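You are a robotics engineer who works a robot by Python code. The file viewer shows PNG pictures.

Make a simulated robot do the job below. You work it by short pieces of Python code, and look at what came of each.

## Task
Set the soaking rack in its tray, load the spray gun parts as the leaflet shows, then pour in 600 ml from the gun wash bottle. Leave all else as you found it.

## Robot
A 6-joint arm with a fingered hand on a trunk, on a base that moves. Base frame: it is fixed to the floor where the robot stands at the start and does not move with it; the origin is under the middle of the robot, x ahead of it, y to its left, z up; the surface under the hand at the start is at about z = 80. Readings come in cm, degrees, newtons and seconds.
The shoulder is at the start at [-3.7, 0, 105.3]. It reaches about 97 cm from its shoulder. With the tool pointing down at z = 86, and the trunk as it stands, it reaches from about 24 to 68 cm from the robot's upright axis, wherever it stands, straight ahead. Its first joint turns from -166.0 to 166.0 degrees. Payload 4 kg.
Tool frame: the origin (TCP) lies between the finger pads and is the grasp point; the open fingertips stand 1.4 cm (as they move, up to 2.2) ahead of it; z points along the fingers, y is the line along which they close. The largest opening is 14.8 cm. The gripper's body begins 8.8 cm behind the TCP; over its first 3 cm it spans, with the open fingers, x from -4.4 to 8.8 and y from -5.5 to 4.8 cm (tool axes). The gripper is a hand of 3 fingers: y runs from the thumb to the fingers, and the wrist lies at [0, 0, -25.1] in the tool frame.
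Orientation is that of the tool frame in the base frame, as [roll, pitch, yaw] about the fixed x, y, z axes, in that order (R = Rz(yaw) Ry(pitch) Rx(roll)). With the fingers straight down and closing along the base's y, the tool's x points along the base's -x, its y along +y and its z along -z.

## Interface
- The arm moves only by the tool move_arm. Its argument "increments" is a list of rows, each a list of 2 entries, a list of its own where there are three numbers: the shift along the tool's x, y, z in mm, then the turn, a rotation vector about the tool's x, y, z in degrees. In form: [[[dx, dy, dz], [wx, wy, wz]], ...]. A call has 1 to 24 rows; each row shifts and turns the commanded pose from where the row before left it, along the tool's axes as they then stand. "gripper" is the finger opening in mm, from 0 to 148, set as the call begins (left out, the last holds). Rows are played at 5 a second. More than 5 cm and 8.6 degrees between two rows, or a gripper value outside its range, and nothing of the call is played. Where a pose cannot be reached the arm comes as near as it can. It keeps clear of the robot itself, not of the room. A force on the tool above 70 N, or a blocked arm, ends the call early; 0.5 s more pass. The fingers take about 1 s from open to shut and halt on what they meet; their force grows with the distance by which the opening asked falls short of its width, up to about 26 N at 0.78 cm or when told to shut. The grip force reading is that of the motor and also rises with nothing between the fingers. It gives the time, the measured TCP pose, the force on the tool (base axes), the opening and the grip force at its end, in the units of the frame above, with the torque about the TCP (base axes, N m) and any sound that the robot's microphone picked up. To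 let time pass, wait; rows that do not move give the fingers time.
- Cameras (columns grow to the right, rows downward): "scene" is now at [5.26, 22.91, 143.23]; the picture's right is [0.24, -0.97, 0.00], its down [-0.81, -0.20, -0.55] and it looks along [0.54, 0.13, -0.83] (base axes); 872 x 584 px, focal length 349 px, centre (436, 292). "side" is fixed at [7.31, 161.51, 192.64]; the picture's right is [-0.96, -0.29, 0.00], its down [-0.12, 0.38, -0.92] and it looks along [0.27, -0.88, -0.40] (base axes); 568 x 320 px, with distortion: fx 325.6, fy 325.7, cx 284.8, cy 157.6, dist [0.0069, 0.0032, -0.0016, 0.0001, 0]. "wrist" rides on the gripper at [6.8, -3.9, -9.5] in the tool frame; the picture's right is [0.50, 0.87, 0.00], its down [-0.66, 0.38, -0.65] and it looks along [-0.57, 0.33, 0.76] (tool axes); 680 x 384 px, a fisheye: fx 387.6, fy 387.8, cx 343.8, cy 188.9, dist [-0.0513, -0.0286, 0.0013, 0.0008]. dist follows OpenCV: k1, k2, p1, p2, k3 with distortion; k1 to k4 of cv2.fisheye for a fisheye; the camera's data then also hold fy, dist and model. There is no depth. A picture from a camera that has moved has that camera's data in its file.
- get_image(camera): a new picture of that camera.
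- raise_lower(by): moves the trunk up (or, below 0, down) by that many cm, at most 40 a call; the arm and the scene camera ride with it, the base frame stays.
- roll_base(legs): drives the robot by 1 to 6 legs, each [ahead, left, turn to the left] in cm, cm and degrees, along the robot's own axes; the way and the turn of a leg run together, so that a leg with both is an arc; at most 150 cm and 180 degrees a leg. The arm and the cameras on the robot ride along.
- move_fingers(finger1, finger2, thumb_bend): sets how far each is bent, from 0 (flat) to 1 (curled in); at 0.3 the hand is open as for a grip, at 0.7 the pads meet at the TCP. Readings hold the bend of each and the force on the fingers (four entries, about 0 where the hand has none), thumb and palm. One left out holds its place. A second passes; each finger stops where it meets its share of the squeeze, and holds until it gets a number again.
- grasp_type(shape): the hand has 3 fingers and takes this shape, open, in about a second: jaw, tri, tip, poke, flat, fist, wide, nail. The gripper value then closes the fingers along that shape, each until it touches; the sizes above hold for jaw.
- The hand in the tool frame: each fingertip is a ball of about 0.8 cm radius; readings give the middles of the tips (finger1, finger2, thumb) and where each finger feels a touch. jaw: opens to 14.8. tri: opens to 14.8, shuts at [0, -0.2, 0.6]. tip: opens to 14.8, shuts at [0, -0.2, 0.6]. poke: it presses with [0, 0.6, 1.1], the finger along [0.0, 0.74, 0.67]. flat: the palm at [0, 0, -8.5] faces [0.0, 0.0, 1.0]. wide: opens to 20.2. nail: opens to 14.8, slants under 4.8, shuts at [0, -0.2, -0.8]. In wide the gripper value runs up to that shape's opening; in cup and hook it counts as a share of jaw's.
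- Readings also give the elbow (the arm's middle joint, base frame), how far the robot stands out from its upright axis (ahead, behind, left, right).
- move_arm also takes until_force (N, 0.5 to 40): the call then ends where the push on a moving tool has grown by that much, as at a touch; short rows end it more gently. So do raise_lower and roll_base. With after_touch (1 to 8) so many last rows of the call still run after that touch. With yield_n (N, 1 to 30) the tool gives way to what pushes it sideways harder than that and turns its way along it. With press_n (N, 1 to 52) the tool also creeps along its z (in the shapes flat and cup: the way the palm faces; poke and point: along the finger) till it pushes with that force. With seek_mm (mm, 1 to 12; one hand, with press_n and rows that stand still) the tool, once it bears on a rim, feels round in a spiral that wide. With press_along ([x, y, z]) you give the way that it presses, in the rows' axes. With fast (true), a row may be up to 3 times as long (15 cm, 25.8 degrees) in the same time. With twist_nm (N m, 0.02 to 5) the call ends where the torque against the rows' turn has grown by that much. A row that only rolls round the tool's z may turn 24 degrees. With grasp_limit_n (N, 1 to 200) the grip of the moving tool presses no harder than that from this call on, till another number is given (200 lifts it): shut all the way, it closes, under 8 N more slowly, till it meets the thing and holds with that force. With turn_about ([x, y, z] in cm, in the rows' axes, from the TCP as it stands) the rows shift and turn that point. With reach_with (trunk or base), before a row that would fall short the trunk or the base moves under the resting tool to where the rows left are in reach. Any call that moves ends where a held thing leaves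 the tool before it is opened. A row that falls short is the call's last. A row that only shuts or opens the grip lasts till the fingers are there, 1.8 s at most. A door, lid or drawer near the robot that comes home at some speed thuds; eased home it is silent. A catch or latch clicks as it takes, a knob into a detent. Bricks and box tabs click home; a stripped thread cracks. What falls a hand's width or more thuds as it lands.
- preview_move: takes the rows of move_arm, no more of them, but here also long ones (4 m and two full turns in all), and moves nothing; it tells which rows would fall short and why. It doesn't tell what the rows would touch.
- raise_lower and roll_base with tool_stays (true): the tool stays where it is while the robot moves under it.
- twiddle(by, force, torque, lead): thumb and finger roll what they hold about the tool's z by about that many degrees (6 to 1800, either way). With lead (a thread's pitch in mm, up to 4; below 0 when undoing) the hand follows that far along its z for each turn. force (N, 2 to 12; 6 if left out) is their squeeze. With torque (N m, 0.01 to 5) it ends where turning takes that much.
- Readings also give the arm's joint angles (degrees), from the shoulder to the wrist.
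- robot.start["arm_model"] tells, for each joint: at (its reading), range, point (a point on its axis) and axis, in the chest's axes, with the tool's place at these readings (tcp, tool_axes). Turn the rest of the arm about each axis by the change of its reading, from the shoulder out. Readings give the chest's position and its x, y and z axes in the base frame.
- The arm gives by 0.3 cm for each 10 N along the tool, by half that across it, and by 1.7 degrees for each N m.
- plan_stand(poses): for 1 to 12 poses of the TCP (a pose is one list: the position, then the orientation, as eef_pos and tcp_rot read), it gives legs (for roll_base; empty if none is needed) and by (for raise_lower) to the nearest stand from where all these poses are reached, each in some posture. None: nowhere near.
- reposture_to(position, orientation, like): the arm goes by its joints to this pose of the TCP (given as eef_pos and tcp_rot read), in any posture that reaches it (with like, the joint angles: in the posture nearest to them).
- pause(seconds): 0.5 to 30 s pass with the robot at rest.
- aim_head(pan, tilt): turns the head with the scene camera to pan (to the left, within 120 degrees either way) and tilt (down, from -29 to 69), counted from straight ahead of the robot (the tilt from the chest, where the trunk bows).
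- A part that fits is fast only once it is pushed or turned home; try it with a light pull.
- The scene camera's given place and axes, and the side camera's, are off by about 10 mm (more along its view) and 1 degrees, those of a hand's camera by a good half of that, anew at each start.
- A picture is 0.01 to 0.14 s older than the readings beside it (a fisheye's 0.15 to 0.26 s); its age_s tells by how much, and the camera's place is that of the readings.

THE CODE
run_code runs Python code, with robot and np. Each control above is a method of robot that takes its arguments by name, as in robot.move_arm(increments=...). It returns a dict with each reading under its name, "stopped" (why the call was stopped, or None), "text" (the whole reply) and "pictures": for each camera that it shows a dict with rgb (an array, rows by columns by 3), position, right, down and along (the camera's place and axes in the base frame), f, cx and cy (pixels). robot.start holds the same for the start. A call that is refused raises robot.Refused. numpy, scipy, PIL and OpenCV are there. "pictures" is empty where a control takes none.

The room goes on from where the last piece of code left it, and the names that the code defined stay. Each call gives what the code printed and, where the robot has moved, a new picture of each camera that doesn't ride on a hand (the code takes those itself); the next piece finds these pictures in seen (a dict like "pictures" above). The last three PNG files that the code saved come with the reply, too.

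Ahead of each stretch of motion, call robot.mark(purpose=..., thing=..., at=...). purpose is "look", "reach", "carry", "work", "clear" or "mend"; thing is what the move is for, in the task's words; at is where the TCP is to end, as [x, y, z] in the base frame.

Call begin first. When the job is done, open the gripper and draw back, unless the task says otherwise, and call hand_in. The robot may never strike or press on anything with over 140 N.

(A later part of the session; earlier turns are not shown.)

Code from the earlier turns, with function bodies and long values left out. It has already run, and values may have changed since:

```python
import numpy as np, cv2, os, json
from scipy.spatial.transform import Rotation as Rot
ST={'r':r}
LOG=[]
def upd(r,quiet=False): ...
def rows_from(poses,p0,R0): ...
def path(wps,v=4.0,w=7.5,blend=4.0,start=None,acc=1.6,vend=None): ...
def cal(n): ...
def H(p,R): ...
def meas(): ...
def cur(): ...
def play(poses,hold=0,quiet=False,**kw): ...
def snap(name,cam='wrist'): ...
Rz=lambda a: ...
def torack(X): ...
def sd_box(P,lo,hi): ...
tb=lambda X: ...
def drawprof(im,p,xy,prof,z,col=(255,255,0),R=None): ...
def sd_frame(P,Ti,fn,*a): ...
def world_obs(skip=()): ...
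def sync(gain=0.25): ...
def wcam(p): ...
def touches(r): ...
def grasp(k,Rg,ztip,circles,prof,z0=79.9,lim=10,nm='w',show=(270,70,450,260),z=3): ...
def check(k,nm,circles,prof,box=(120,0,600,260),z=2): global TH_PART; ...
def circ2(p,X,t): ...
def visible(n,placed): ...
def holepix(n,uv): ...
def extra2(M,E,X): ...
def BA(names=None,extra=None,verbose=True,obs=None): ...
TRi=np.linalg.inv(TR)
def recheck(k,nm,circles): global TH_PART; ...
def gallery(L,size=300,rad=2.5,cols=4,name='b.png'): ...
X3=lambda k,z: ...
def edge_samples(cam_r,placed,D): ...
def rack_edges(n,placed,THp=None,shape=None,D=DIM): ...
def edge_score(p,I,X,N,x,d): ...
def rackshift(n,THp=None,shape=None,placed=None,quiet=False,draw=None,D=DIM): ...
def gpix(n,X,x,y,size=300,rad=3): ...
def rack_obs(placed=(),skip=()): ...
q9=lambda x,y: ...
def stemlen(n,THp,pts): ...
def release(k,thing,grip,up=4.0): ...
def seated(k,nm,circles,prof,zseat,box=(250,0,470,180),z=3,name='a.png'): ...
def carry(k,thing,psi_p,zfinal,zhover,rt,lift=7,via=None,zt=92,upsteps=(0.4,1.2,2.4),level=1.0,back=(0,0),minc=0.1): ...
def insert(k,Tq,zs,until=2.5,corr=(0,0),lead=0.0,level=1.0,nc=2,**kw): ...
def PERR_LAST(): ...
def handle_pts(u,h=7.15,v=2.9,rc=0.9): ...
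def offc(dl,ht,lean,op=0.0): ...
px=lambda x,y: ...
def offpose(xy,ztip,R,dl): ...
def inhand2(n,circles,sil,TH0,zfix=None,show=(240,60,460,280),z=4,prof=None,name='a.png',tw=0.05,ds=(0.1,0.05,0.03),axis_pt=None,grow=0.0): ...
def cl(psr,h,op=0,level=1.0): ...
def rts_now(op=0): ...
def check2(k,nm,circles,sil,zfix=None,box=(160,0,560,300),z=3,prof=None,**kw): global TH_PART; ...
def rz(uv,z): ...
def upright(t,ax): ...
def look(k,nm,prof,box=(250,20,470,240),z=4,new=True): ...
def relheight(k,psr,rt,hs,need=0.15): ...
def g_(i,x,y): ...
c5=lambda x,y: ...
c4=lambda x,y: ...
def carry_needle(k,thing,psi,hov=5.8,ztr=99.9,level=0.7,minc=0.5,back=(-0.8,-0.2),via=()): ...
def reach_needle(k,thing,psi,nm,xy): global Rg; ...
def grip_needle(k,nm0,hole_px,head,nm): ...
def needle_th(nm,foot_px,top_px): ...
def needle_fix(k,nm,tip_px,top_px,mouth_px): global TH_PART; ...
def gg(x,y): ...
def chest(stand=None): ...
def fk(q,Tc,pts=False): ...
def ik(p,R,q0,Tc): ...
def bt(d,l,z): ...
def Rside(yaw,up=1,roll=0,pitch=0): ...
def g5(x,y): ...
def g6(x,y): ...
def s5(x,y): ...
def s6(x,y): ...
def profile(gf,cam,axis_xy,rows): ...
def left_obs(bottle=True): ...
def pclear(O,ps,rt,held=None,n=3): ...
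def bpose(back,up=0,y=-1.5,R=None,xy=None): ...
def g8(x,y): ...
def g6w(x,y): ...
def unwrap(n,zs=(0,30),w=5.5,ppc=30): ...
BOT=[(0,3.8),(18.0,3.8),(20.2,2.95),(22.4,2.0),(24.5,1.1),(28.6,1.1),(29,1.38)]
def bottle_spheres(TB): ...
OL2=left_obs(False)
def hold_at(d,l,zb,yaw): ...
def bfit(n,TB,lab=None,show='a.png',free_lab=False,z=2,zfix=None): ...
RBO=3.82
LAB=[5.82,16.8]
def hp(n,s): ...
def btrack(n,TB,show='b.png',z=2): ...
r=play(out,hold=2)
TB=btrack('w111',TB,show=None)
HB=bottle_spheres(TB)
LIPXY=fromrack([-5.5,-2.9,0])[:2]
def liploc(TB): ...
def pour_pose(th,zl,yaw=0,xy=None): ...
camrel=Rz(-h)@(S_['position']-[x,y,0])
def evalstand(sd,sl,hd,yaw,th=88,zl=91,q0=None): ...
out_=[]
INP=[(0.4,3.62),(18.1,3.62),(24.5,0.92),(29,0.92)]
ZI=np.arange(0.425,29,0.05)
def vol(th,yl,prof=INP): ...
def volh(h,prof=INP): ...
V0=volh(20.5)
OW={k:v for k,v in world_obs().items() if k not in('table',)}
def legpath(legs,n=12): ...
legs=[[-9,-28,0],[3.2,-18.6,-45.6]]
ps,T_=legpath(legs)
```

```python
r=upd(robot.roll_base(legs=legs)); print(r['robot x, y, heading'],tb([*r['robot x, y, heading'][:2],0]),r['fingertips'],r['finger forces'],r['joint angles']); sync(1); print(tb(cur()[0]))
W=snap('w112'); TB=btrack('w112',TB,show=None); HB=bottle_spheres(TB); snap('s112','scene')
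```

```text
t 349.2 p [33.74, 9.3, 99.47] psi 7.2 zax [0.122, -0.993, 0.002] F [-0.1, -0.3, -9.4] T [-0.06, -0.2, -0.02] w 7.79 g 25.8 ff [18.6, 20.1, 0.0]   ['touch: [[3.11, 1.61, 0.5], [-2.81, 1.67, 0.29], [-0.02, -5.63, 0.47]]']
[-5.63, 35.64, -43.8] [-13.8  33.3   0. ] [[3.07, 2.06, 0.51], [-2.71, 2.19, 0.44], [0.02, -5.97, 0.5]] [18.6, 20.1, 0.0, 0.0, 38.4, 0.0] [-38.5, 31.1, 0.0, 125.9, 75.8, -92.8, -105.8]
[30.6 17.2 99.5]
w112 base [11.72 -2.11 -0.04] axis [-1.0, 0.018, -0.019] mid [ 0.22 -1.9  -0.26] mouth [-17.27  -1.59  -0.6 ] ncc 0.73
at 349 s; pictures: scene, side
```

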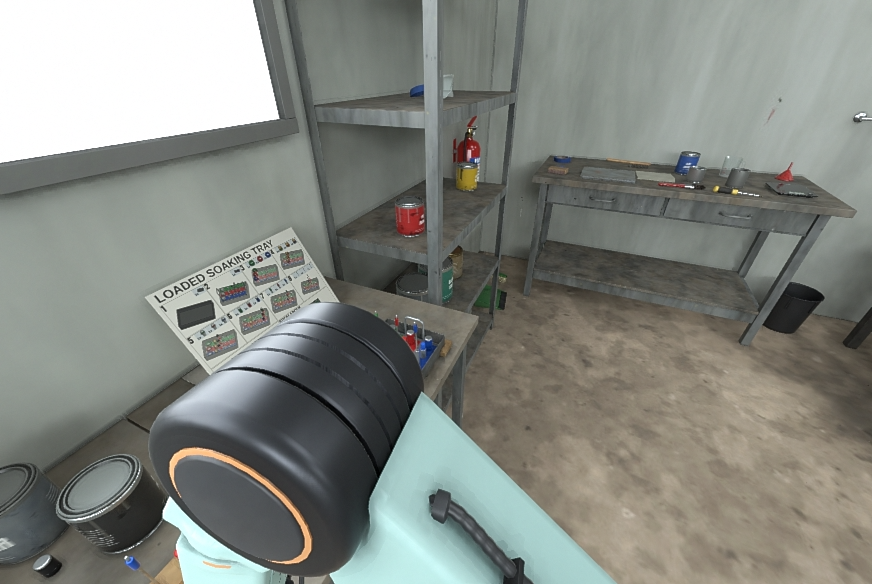

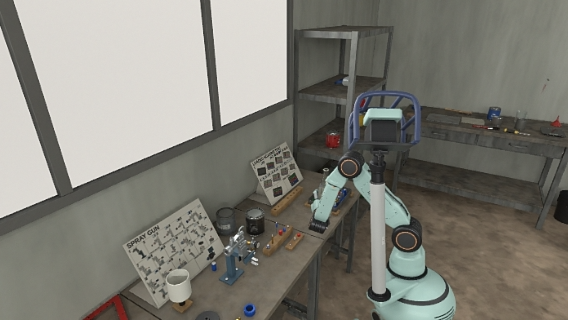

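```python
YAW=6; sync(1)
wp=[(bt(33,14,98.8),Rside(-25,-1,0)),(bt(33.3,11.5,97.5),Rside(0,-1,12)),(bt(33.3,10.3,95.5),Rside(YAW,-1,42))]
ps=path(wp,v=2.5,w=5.5,acc=0.9,blend=2); print(len(ps),pclear(OW,[cur()]+ps,6.0,held=HB,n=3))
t_=robot.preview_move(increments=rows_from(ps[::-2][::-1] if len(ps)>24 else ps,*cur()))['text']; print(t_[:100]); assert t_.startswith('every')
r=play(ps,hold=2); print(r['fingertips'],r['finger forces'],r['joint angles'])
r=upd(robot.aim_head(pan=-12,tilt=35))
W=snap('w113'); TB=btrack('w113',TB); HB=bottle_spheres(TB); S=snap('s113','scene')
gallery([('s113',bt(35,0,92))],size=900,rad=24,cols=1,name='a.png')
```

```text
22 [(3.19, 'table', 'held', 0.99), (5.85, 'stop0', 'held', 0.67), (5.87, 'h-12_2', 'th', 0.99)]
every row is in reach
fingertips at the last pose, as now bent (base frame): [[35.7, 5.6, 94.6], [35
t 354.9 p [34.54, 2.13, 95.59] psi -97.1 zax [0.991, -0.135, -0.002] F [-0.8, 0.3, -9.4] T [0.05, -0.05, -0.02] w 7.69 g 25.7 ff [17.4, 18.1, 0.1]   ['mean force: [-0.01, 0.08, -9.81]', 'touch: [[2.91, 1.43, 0.49], [-2.74, 1.55, 0.48], [0.04, -5.75, 0.44]]', "joints allow a turn about the tool's z of: [210.0, -130.0]"]
[[2.93, 1.98, 0.63], [-2.78, 1.96, 0.47], [-0.01, -6.14, 0.56]] [17.4, 18.1, 0.1, 0.0, 41.9, 0.0] [15.9, 34.3, 0.0, 128.6, -52.0, -87.6, -40.7]
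t 356.2 p [34.54, 2.13, 95.59] psi -97.1 zax [0.991, -0.135, -0.002] F [0.7, 0.2, -10.5] T [0.1, -0.05, -0.02] w 7.69 g 26.3 ff [17.2, 18.0, 0.0]   ['touch: [[2.96, 1.49, 0.54], [-2.79, 1.7, 0.46], [0.07, -5.71, 0.36]]']
w113 base [11.8  -2.05  0.05] axis [-1.0, 0.004, -0.023] mid [ 0.3  -2.   -0.21] mouth [-17.19  -1.92  -0.6 ] ncc 0.82
at 356 s; pictures: scene, side, b.png, a.png
```

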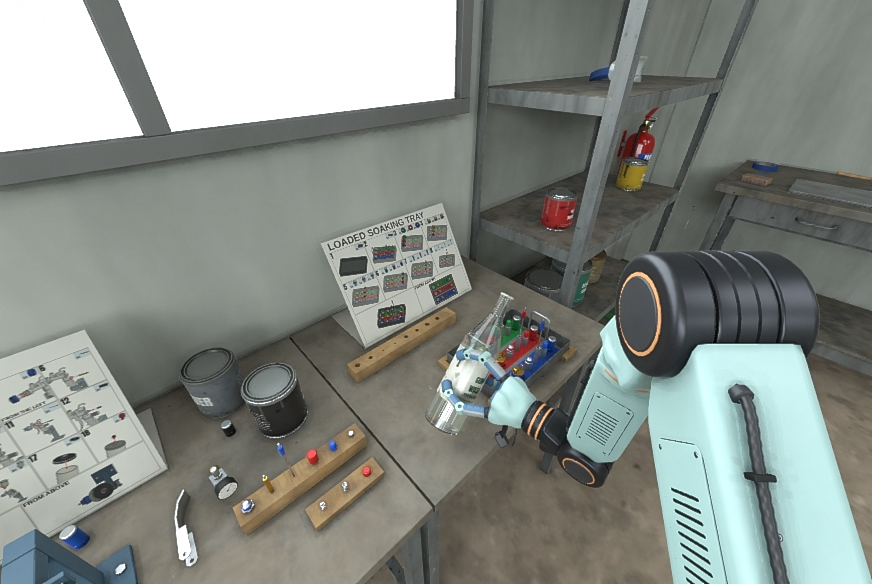

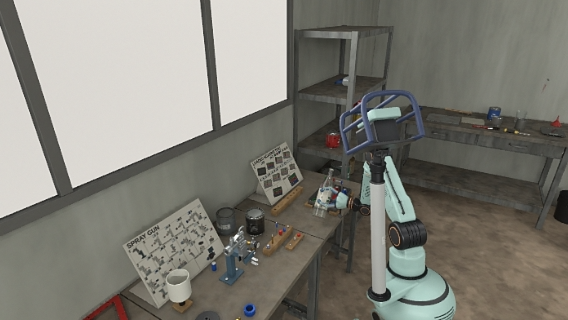

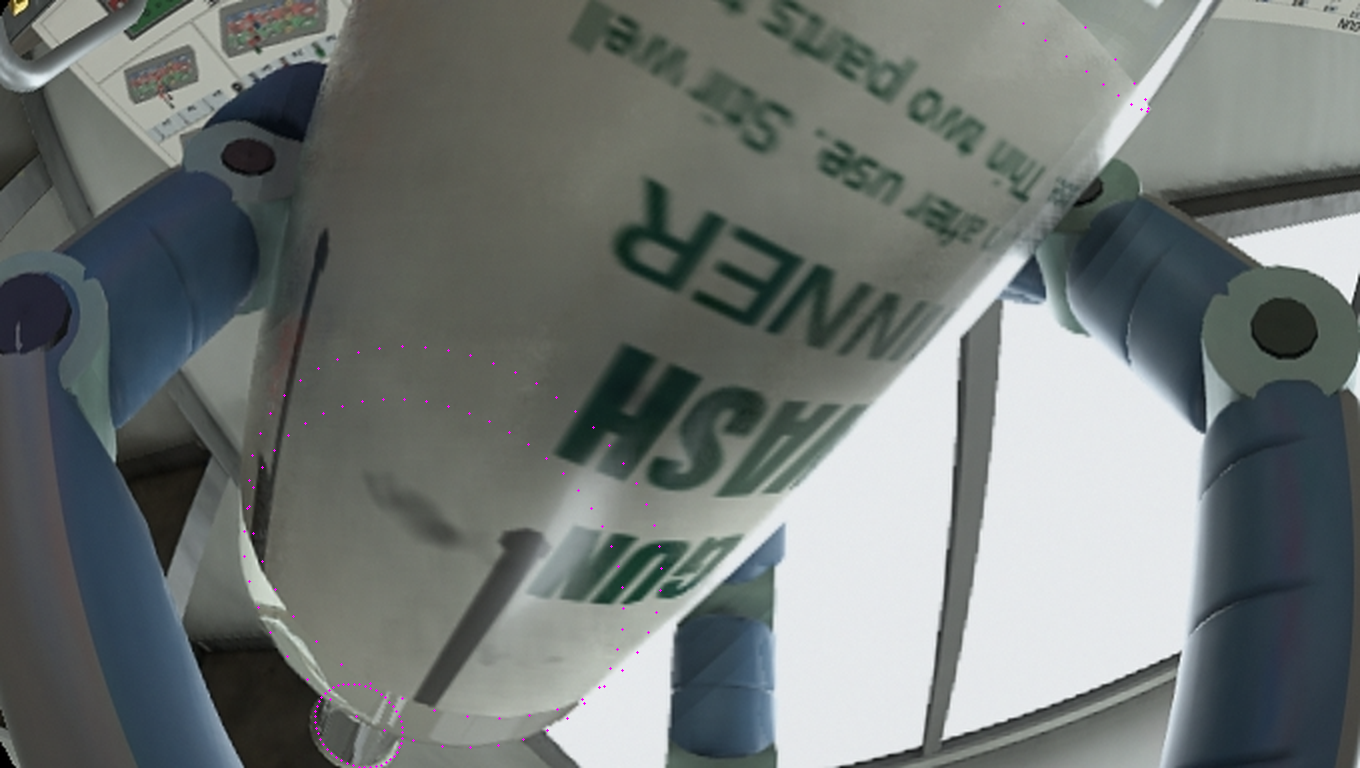

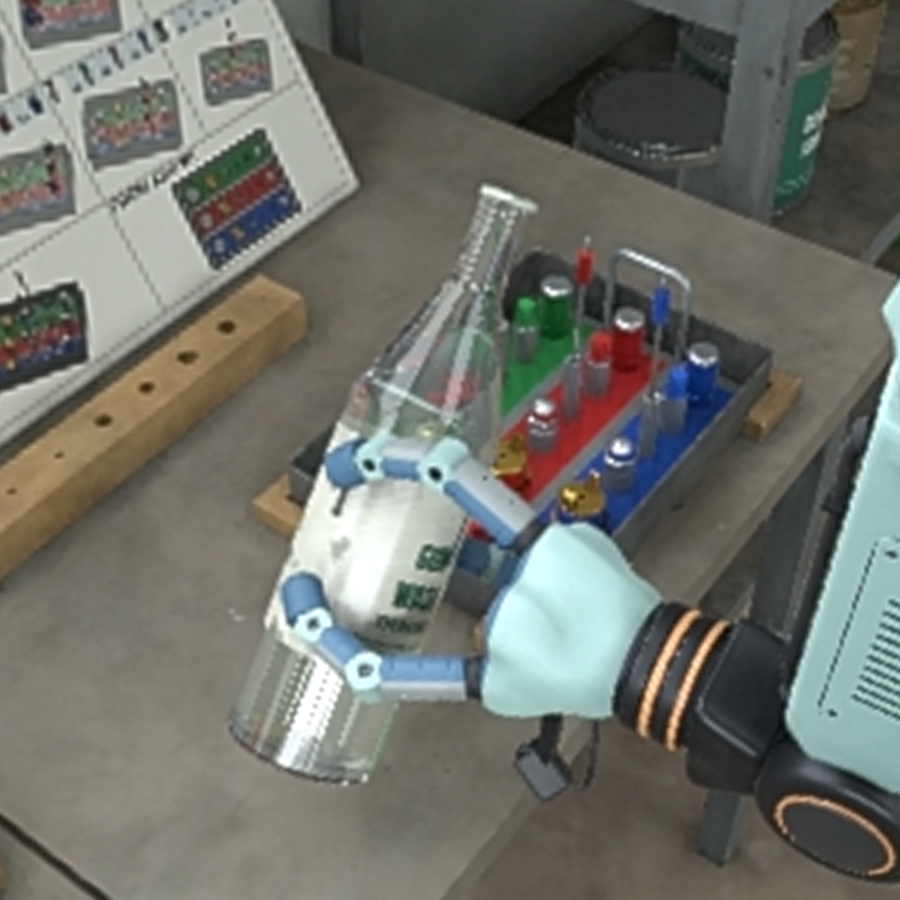

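```python
import inspect
print(cur())
print(TB, LIPXY, YAW)
```

```text
(array([34.78,  2.24, 95.5 ]), array([[ 0.09,  0.1 ,  0.99],
       [ 0.66,  0.74, -0.13],
       [-0.74,  0.67,  0.  ]]))
[[-0.01  0.02 -1.   11.8 ]
 [ 0.67  0.74  0.   -2.05]
 [ 0.74 -0.67 -0.02  0.05]
 [ 0.    0.    0.    1.  ]] [ 31.72 -15.27] 6
at 356 s; pictures: none, as the robot has not moved
```

```python
q=snap('s114','scene'); w=snap('w114','wrist'); d=snap('d114','side')
from PIL import Image
Image.fromarray(q['rgb']).resize((1744,1168),Image.LANCZOS).save('/tmp/a.png')
Image.fromarray(w['rgb']).resize((1360,768),Image.LANCZOS).save('/tmp/b.png')
Image.fromarray(d['rgb']).resize((1136,640),Image.LANCZOS).save('/tmp/c.png')
for th,zl in [(55,101),(60,99),(65,96.75),(70,95),(74,94),(78,93.25),(82,92.5),(86,91.75),(90,91.25),(94,90.5)]:
    print(th,pour_pose(th,zl,YAW)[0])
print(INP)
p,R=cur(); print('lip now',p+R@liploc(TB))
```

```text
55 [34.38  0.33 93.61]
60 [34.46  0.91 93.02]
65 [34.52  1.37 92.22]
70 [34.56  1.7  91.96]
74 [34.59  1.87 92.16]
78 [34.6   1.95 92.63]
82 [34.6   1.95 93.1 ]
86 [34.59  1.87 93.56]
90 [34.56  1.7  94.27]
94 [34.53  1.45 94.71]
[(0.4, 3.62), (18.1, 3.62), (24.5, 0.92), (29, 0.92)]
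lip now [ 32.39 -11.31 106.26]
at 356 s; pictures: a.png, b.png, c.png
```

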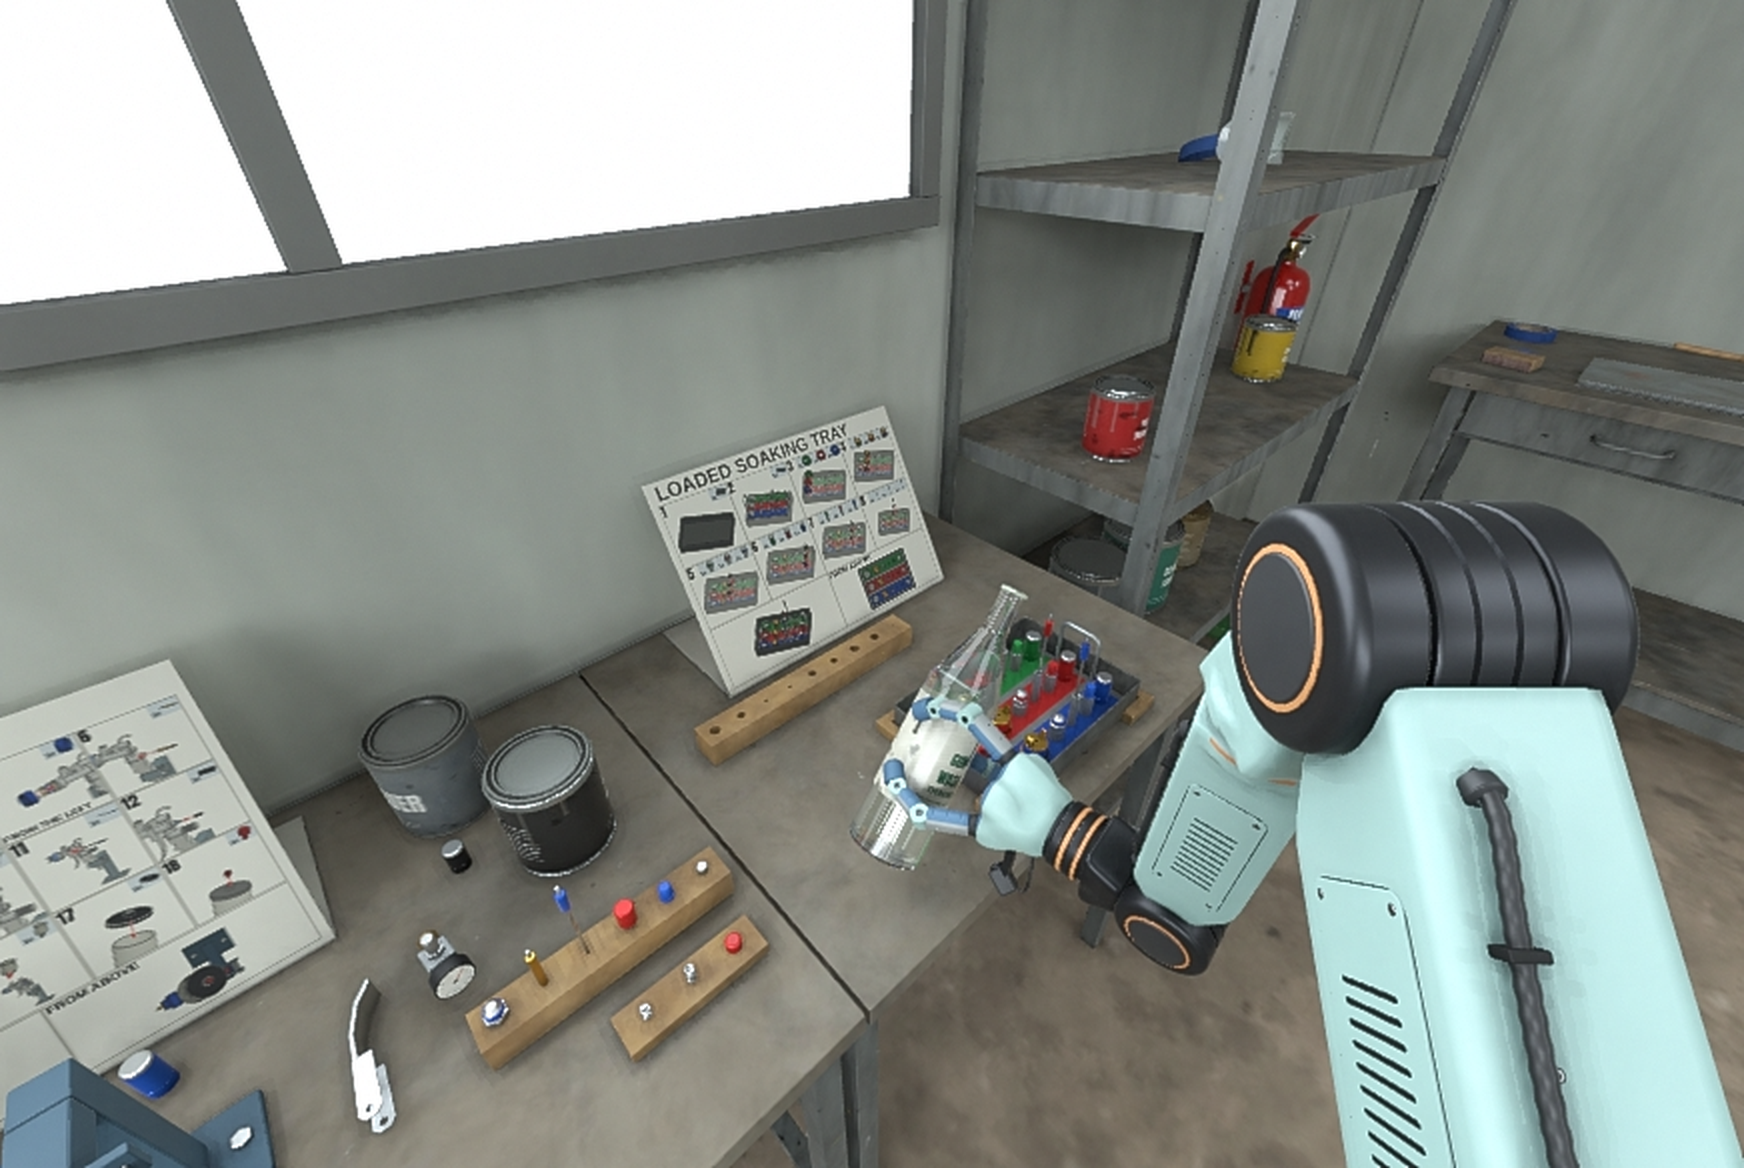

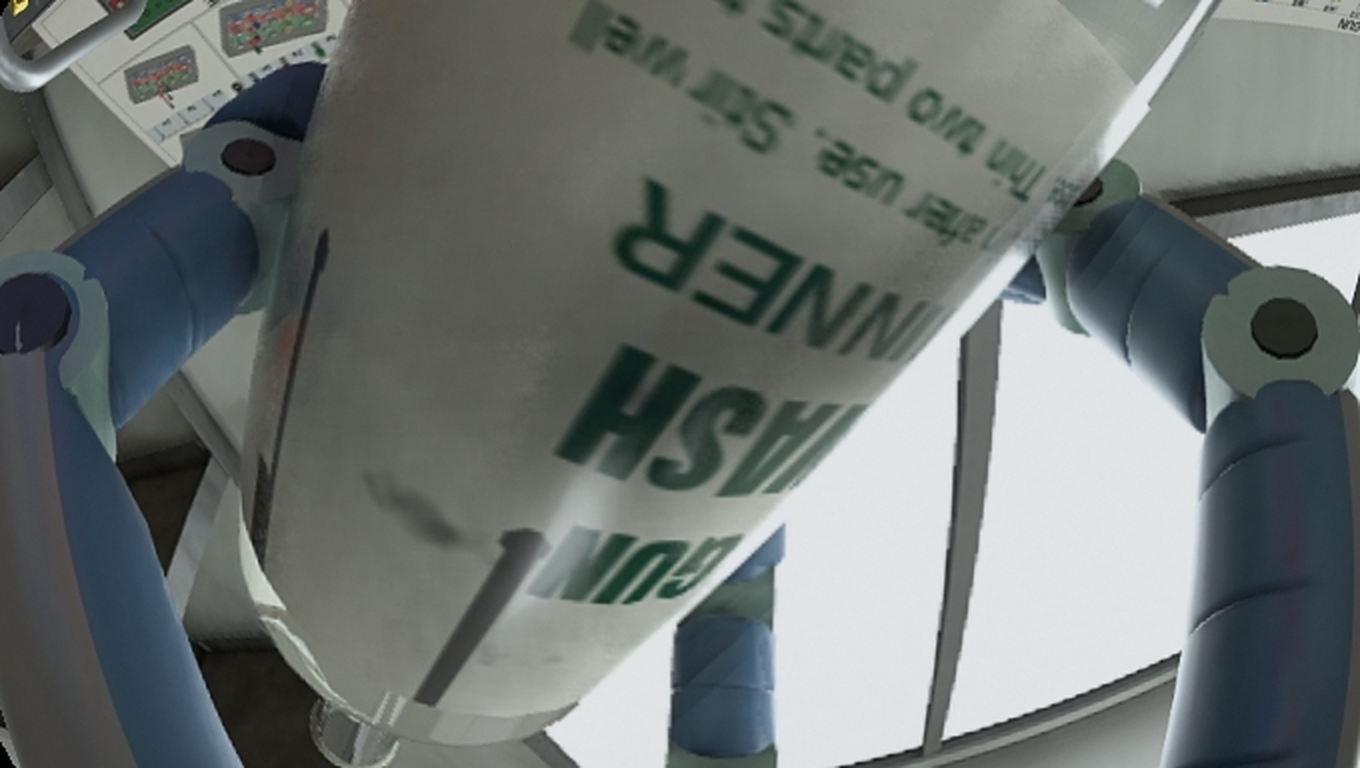

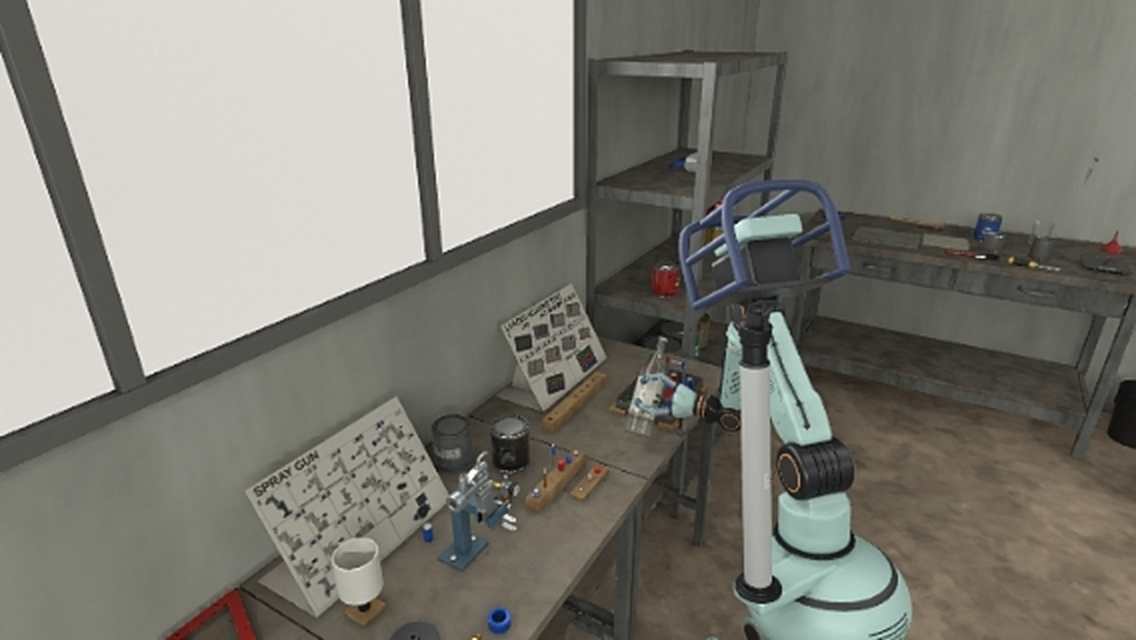

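```python
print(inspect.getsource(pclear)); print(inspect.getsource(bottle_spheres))
HB=bottle_spheres(TB)
ZL=lambda th: float(np.interp(th,[55,60,65,70,74,78,82,86,90,94,98],[101,99,96.75,95,94,93.25,92.5,91.75,91.25,90.5,90.0]))+0.2
P=path([pour_pose(66,ZL(66)+0.2,YAW)],v=2.0,w=3.5,acc=0.6)
print(len(P))
print(pclear(OW,P,held=HB))
for l in LOG[-14:]:
    print(l['clock'],l['eef_pos'],l['force'],l['ft_torque'],[x for x in l['text'].split('\n') if 'mean' in x])
```

```text
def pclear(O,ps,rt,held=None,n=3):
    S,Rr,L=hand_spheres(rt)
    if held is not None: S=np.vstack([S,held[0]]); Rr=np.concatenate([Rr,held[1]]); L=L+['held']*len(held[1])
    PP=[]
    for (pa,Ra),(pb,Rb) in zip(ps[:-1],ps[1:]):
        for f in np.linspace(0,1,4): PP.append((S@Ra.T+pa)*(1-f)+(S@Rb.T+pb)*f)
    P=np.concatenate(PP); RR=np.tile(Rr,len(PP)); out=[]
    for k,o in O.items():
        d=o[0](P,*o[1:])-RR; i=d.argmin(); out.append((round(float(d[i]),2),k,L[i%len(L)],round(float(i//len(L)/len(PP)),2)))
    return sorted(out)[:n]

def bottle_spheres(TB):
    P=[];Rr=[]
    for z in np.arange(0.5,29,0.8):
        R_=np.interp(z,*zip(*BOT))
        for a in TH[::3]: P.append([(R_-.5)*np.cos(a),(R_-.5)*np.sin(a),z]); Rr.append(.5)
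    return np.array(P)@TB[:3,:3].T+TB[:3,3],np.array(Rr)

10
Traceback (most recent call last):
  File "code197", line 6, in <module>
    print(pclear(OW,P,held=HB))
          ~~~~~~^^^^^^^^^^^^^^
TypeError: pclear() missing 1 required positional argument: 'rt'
at 356 s; pictures: none, as the robot has not moved
```

```python
cl=pclear(OW,[cur()]+P,5.0,held=HB); print(cl)
assert cl[0][0]>1.0
robot.mark(purpose='work',thing='pour 600 ml from the gun wash bottle into the tray',at=[float(x) for x in pour_pose(91,ZL(91),YAW)[0]])
r=play(P)
r=upd(robot.pause(seconds=5)); print(r['text'])
q=snap('s115','scene'); w=snap('w115','wrist')
gallery([('s115',bt(34.4,-3,90))],size=1000,rad=20,cols=1,name='a.png')
TBn=btrack('w115',TB)
```

```text
[(2.56, 'h-12_2', 'held', 0.97), (2.56, 'h-12_3', 'held', 0.97), (2.63, 'table', 'held', 0.68)]
t 358.6 p [34.45, 1.45, 92.76] psi -97.6 zax [0.991, -0.132, 0.0] F [0.0, 0.4, -10.5] T [-0.1, -0.02, 0.01] w 7.36 g 25.8 ff [11.7, 15.1, 0.1]   ['touch: [[2.11, 1.4, 0.27], [-1.83, 1.92, 0.26], [0.12, -5.56, 0.41]]', "joints allow a turn about the tool's z of: [190.0, -150.0]"]
t 363.6 p [34.46, 1.45, 92.76] psi -97.6 zax [0.991, -0.132, 0.0] F [0.8, 0.6, -8.9] T [-0.09, -0.04, -0.02] w 7.33 g 26.0 ff [13.6, 16.5, 0.0]   ['mean force: [-0.05, 0.02, -10.0]', 'touch: [[1.99, 1.56, 0.29], [-1.66, 2.03, 0.21], [0.11, -5.56, 0.36]]']
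clock: 363.6
eef_pos: [34.46, 1.45, 92.76]
tcp_rot: [90.0, 24.0, 82.4]
force: [0.8, 0.6, -8.9]
mean force: [-0.05, 0.02, -10.0]
ft_torque: [-0.09, -0.04, -0.02]
width: 7.33
grip_force: 26.0
shape: jaw
bend: [0.6, 0.61, 0.45]
finger forces: [13.6, 16.5, 0.0, 0.0, 38.7, 0.1]
fingertips: [[2.07, 2.1, 0.29], [-1.74, 2.49, 0.25], [0.04, -5.9, 0.51]]
touch: [[1.99, 1.56, 0.29], [-1.66, 2.03, 0.21], [0.11, -5.56, 0.36]]
joint angles: [16.7, 39.3, 0.0, 125.8, -52.7, -89.3, -18.2]
elbow: [7.97, 11.35, 126.87]
trunk travel left (down, up): [-20.4, 11.3]
robot x, y, heading: [-5.64, 35.61, -43.8]
stands out: [55.6, 30.7, 35.1, 26.0]
chest position: [-10.52, 39.77, 105.73]
chest axes: [[0.7075, -0.684, -0.1779], [0.6951, 0.7189, 0.0], [0.1279, -0.1236, 0.9841]]
head pan, tilt: [-12.0, 35.0]
w115 base [12.18 -3.29  0.18] axis [-0.992, 0.12, -0.043] mid [ 0.77 -1.91 -0.31] mouth [-16.58   0.19  -1.06] ncc 0.80
at 364 s; pictures: scene, side, a.png, b.png
```

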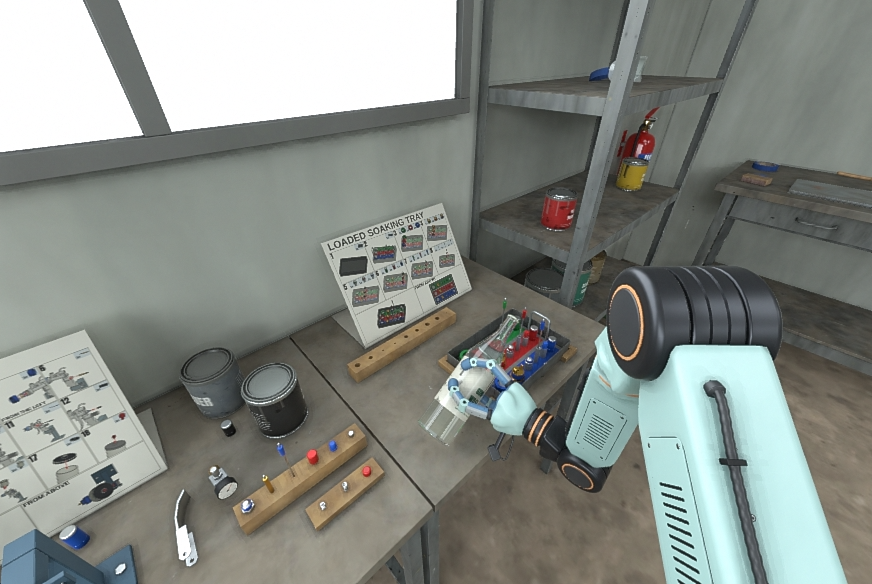

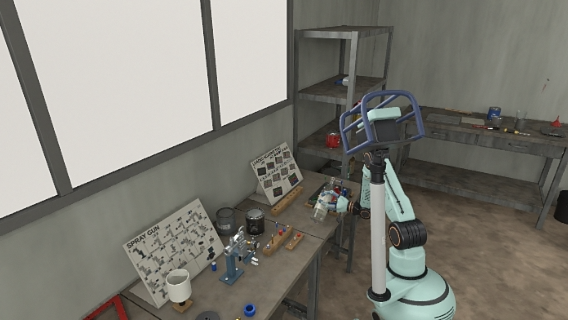

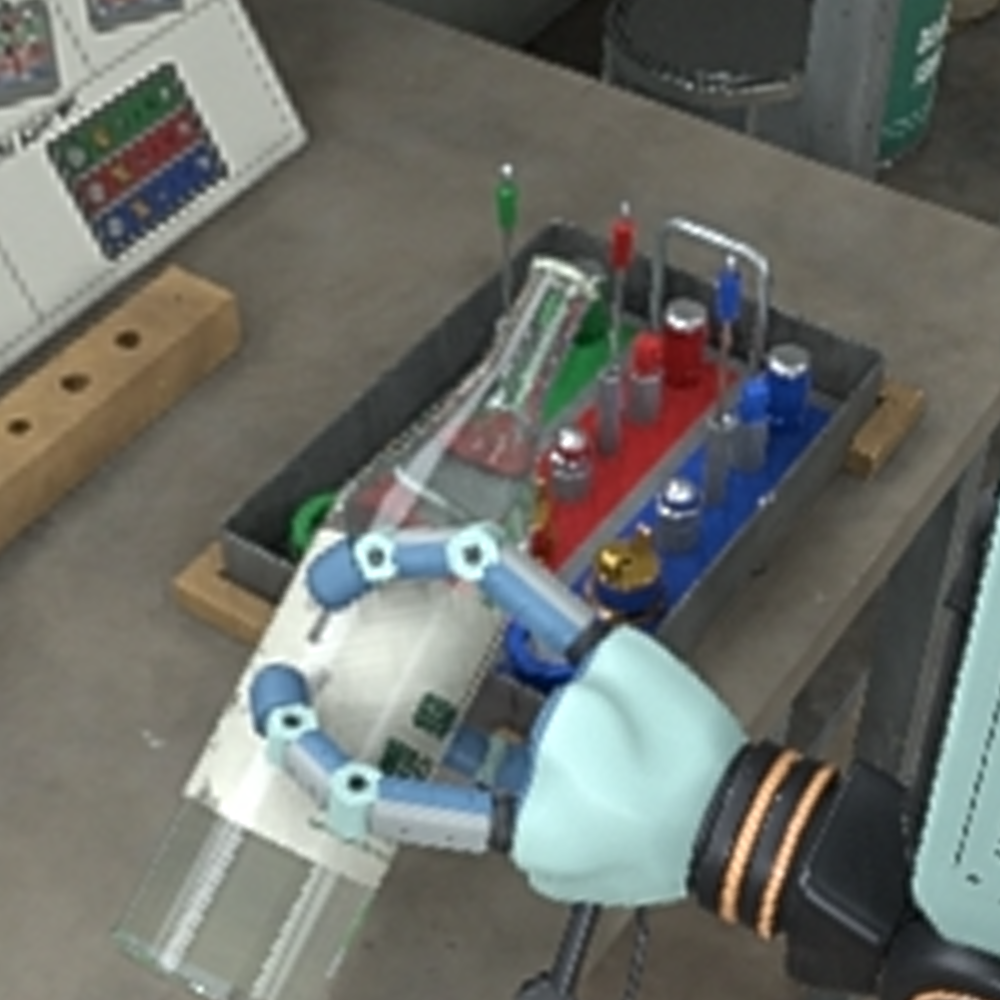

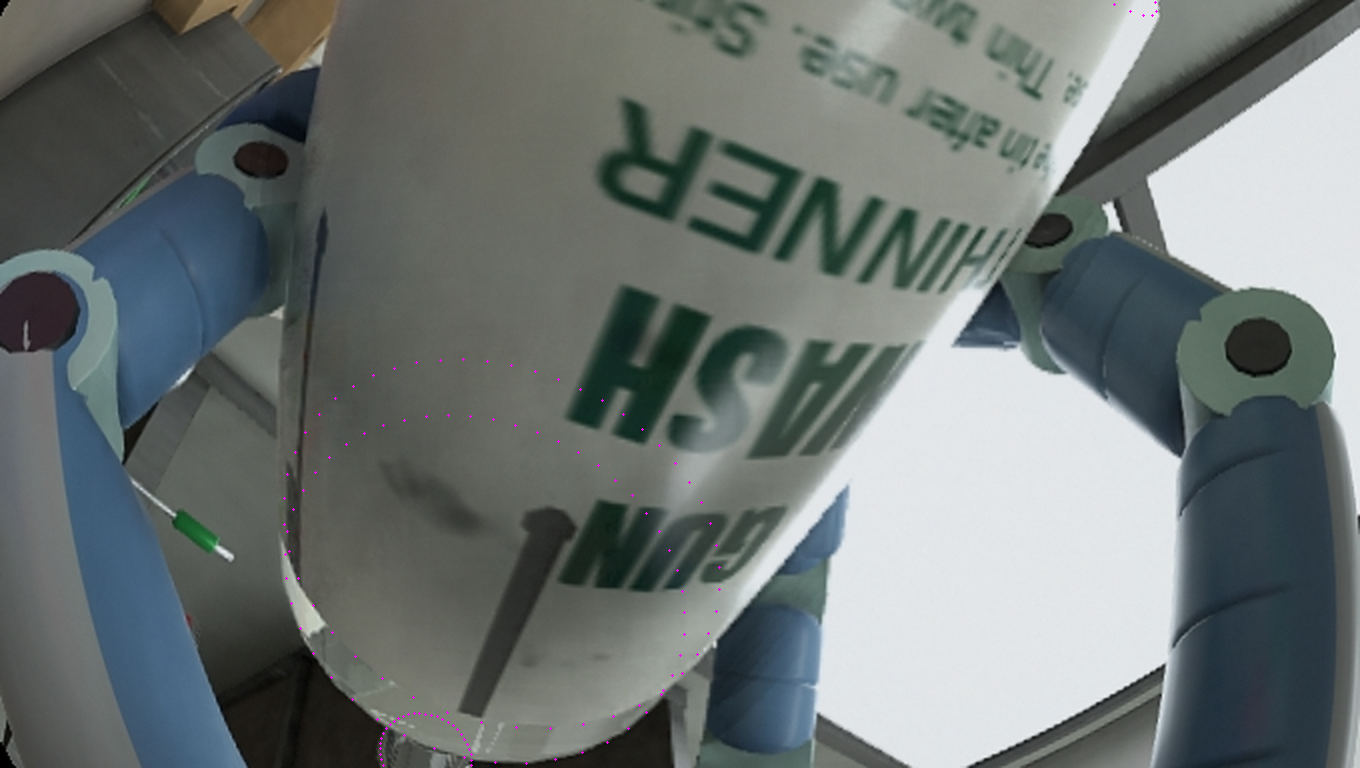

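```python
print(BOT,RBO,LAB)
def bworld(TB_,r=None):
    t,R=meas(); return H(t,R)@TB_
Bw=bworld(TBn); print(Bw, 'tilt',np.degrees(np.arccos(Bw[2,2])))
p=cal('s115'); z=6
im=np.array(Image.fromarray(p['rgb']).resize((872*z,584*z),Image.LANCZOS)); im0=im.copy()
drawprof(im,p,Bw[:3,3],[(0,RBO),(LAB[0],RBO),(LAB[1],RBO),(18.4,RBO),(24.5,1.2),(29,1.4)],z,(255,0,255),Bw[:3,:3])
Image.fromarray(np.hstack([im0[295*z:460*z,405*z:545*z],im[295*z:460*z,405*z:545*z]])).save('a.png')
# liquid centre of mass against tilt
def liq(th,V):
    R_=np.interp(ZI,*zip(*INP))
    lo,hi=-300,300
    for _ in range(50):
        m=(lo+hi)/2
        if vol(th,m)>V: hi=m
        else: lo=m
    y=m+(29-ZI)/np.tan(np.radians(th)); u=np.clip(y/R_,-1,1); A=R_**2*(np.pi-np.arccos(u)+u*np.sqrt(1-u*u))
    return m,(A*ZI).sum()/A.sum()
for th,V in [(42,802),(59,802),(75,802),(80,760),(84,650),(88,480),(90,380),(92,280),(94,200),(66,202),(40,202)]: print(th,V,liq(th,V))
```

```text
[(0, 3.8), (18.0, 3.8), (20.2, 2.95), (22.4, 2.0), (24.5, 1.1), (28.6, 1.1), (29, 1.38)] 3.82 [5.82, 16.8]
[[ 0.76 -0.63 -0.16 35.9 ]
 [ 0.23  0.49 -0.84 10.96]
 [ 0.61  0.6   0.51 84.72]
 [ 0.    0.    0.    1.  ]] tilt 59.11803679077376
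42 802 (-8.952044632658662, np.float64(10.176778941858808))
59 802 (-4.300097400788694, np.float64(10.218881203904793))
75 802 (-1.04842265839995, np.float64(10.36100716041469))
80 760 (-0.5510945310552628, np.float64(10.1714500698245))
84 650 (-0.3644790496844408, np.float64(10.127000303992084))
88 480 (-0.2752996243861716, np.float64(10.488036944460987))
90 380 (-0.2921388403192893, np.float64(10.825334943557527))
92 280 (-0.3198026896489736, np.float64(11.38024151966457))
94 200 (-0.25487350947468457, np.float64(12.36095335703148))
66 202 (-10.645475519031145, np.float64(4.281573093473919))
40 202 (-28.236647224026434, np.float64(3.0883963085698976))
at 364 s; pictures: a.png
```

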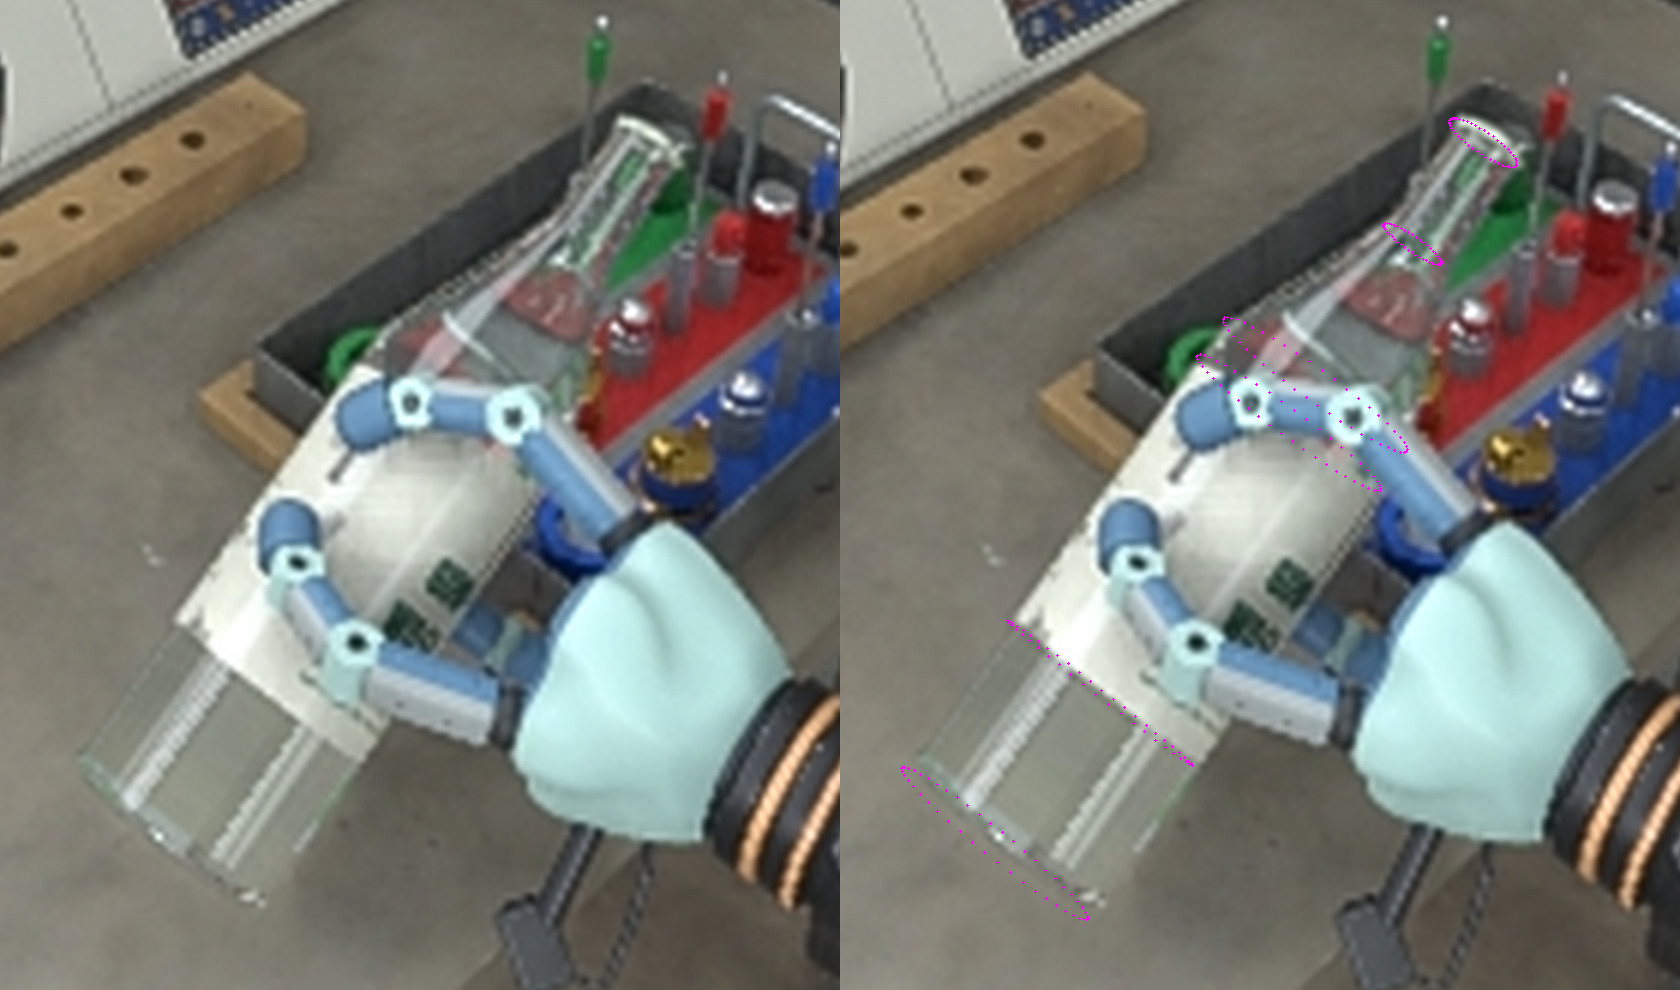

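```python
TB_old=TB.copy(); TB=TBn.copy(); HBo=bottle_spheres(TB_old); HB=bottle_spheres(TB)
for roll in [70,75,80,84,88,92,96,100,104]:
    for zl in np.arange(89,104,0.25):
        ps=[pour_pose(roll,zl,YAW)]*2
        a=pclear(OW,ps,3.5,held=HB,n=1)[0]; b=pclear(OW,ps,3.5,held=HBo,n=1)[0]
        if a[0]>=1.5 and b[0]>=0.7: print(roll,zl,a,b,ps[0][0]); break
p,R=cur(); print('lip now',p+R@liploc(TB),torack(p+R@liploc(TB)))
```

```text
70 96.75 (1.56, 'table', 'held', 0.0) (1.1, 'h-12_2', 'held', 0.0) [34.84  0.35 91.94]
75 95.25 (1.81, 'h-12_2', 'held', 0.0) (0.84, 'h-12_2', 'held', 0.25) [34.89  0.71 91.84]
80 94.25 (1.91, 'h-12_2', 'held', 0.25) (0.81, 'h-12_2', 'held', 0.0) [34.92  0.94 92.27]
84 93.5 (1.91, 'h-12_2', 'held', 0.0) (0.81, 'h-12_2', 'held', 0.0) [34.94  1.04 92.67]
88 92.75 (1.91, 'h-12_2', 'held', 0.0) (0.72, 'h-12_2', 'held', 0.0) [34.94  1.06 93.08]
92 92.25 (2.03, 'h-12_2', 'held', 0.0) (0.88, 'h-12_2', 'held', 0.0) [34.93  0.99 93.74]
96 91.75 (2.15, 'h-12_2', 'held', 0.25) (0.93, 'h-12_2', 'held', 0.0) [34.91  0.85 94.39]
100 91.0 (2.03, 'h-12_2', 'held', 0.0) (0.73, 'h-12_2', 'held', 0.25) [34.88  0.63 94.78]
104 90.5 (2.06, 'h-12_2', 'held', 0.0) (0.79, 'h-12_2', 'held', 0.0) [34.84  0.33 95.4 ]
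lip now [ 31.45 -13.81  98.48] [-6.85 -3.52 17.67]
at 364 s; pictures: none, as the robot has not moved
```

```python
ZL=lambda th: float(np.interp(th,[66,70,75,80,84,88,92,96,100,104],[98.5,96.9,95.4,94.3,93.55,92.85,92.3,91.75,91.1,90.55]))
W0=10.0; PL=[]
def mf(r):
    for l in r['text'].split('\n'):
        if l.startswith('mean force'): return eval(l.split(':')[1])
    return None
def rollnow():
    R=cur()[1]; return float(np.degrees(Rot.from_matrix(Rside(YAW,-1,0).T@R).as_rotvec()[2]))
def tiltpath(rolls,blend_rows=0):
    p0,R0=cur(); off=p0-pour_pose(rollnow(),ZL(rollnow()),YAW)[0]; out=[]
    for i,th in enumerate(rolls):
        p,R=pour_pose(th,ZL(th),YAW); f=max(0,1-(i+1)/blend_rows) if blend_rows else 0
        out.append((p+off*f,R))
    return out
def weigh(s,tag=''):
    r=upd(robot.pause(seconds=s),True); w_=-mf(r)[2]
    PL.append((r['clock'],s,rollnow(),w_,r['fingertips']))
    print(tag,'t',r['clock'],'roll %.1f'%rollnow(),'W %.2f dW %.2f'%(w_,W0-w_),'T',r['ft_torque'],'ff',r['finger forces'],'tips',r['fingertips'],[l for l in r['text'].split('\n') if 'sound' in l or 'heard' in l])
    return w_
n=24; vel=np.array([min(1.2,0.3*(i+1)) if i<10 else max(0.35,1.2-0.11*(i-9)) for i in range(n)]); 
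rolls=66+np.cumsum(vel)/vel.sum()*(87.5-66); print(np.round(rolls,1))
P=tiltpath(rolls,10); cl=pclear(OW,[cur()]+P,3.5,held=HB); print(cl)
assert cl[0][0]>1.2
r=play(P)
weigh(1.0)
q=snap('s116','scene'); w=snap('w116','wrist')
weigh(1.0)
gallery([('s116',bt(34.4,-3,88))],size=1000,rad=20,cols=1,name='a.png')
TBn=btrack('w116',TB); print('tilt',np.degrees(np.arccos(bworld(TBn)[2,2])))
```

```text
[66.4 67.1 68.2 69.6 71.  72.5 73.9 75.3 76.8 78.2 79.5 80.7 81.7 82.6 83.4 84.1 84.6 85.  85.4 85.8 86.2 86.7 87.1 87.5]
[(1.63, 'table', 'held', 0.0), (1.94, 'h-12_2', 'held', 0.41), (1.94, 'h-12_3', 'held', 0.41)]
t 368.9 p [34.97, 1.0, 93.29] psi -97.6 zax [0.991, -0.132, -0.0] F [-0.2, -0.9, -9.8] T [-0.15, -0.03, 0.0] w 7.33 g 26.0 ff [13.6, 15.7, 0.1]   ['touch: [[1.92, 1.62, 0.24], [-1.7, 1.97, 0.24], [0.1, -5.53, 0.43]]', "joints allow a turn about the tool's z of: [160.0, -170.0]"]
 t 369.9 roll 87.5 W 9.79 dW 0.21 T [-0.17, -0.04, 0.02] ff [13.5, 15.7, 0.0, 0.0, 39.0, 0.0] tips [[1.91, 2.09, 0.21], [-1.74, 2.49, 0.25], [0.04, -5.9, 0.51]] []
 t 371.1 roll 87.5 W 9.61 dW 0.39 T [-0.12, -0.03, 0.0] ff [13.6, 15.8, 0.0, 0.0, 39.0, 0.1] tips [[1.91, 2.09, 0.21], [-1.74, 2.49, 0.25], [0.04, -5.9, 0.51]] []
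Traceback (most recent call last):
  File "code202", line 29, in <module>
    TBn=btrack('w116',TB); print('tilt',np.degrees(np.arccos(bworld(TBn)[2,2])))
  File "code188", line 7, in btrack
    p=wcam(PICS[n]); piv=TB[:3,3]+TB[:3,2]*11.5
  File "code64", line 3, in wcam
    q=wtool(MOUNT['w']); q['rgb']=p['rgb']; q['raw']=(np.zeros(3),np.eye(3)); q['fingertips']=p['fingertips']; return q
  File "code9", line 17, in wtool
    q=dict(W0); q.update(position=np.array([6.755,-3.9,-9.35]),right=ri,down=dn,along=al)
TypeError: 'float' object is not iterable
at 371 s; pictures: scene, side, a.png
```

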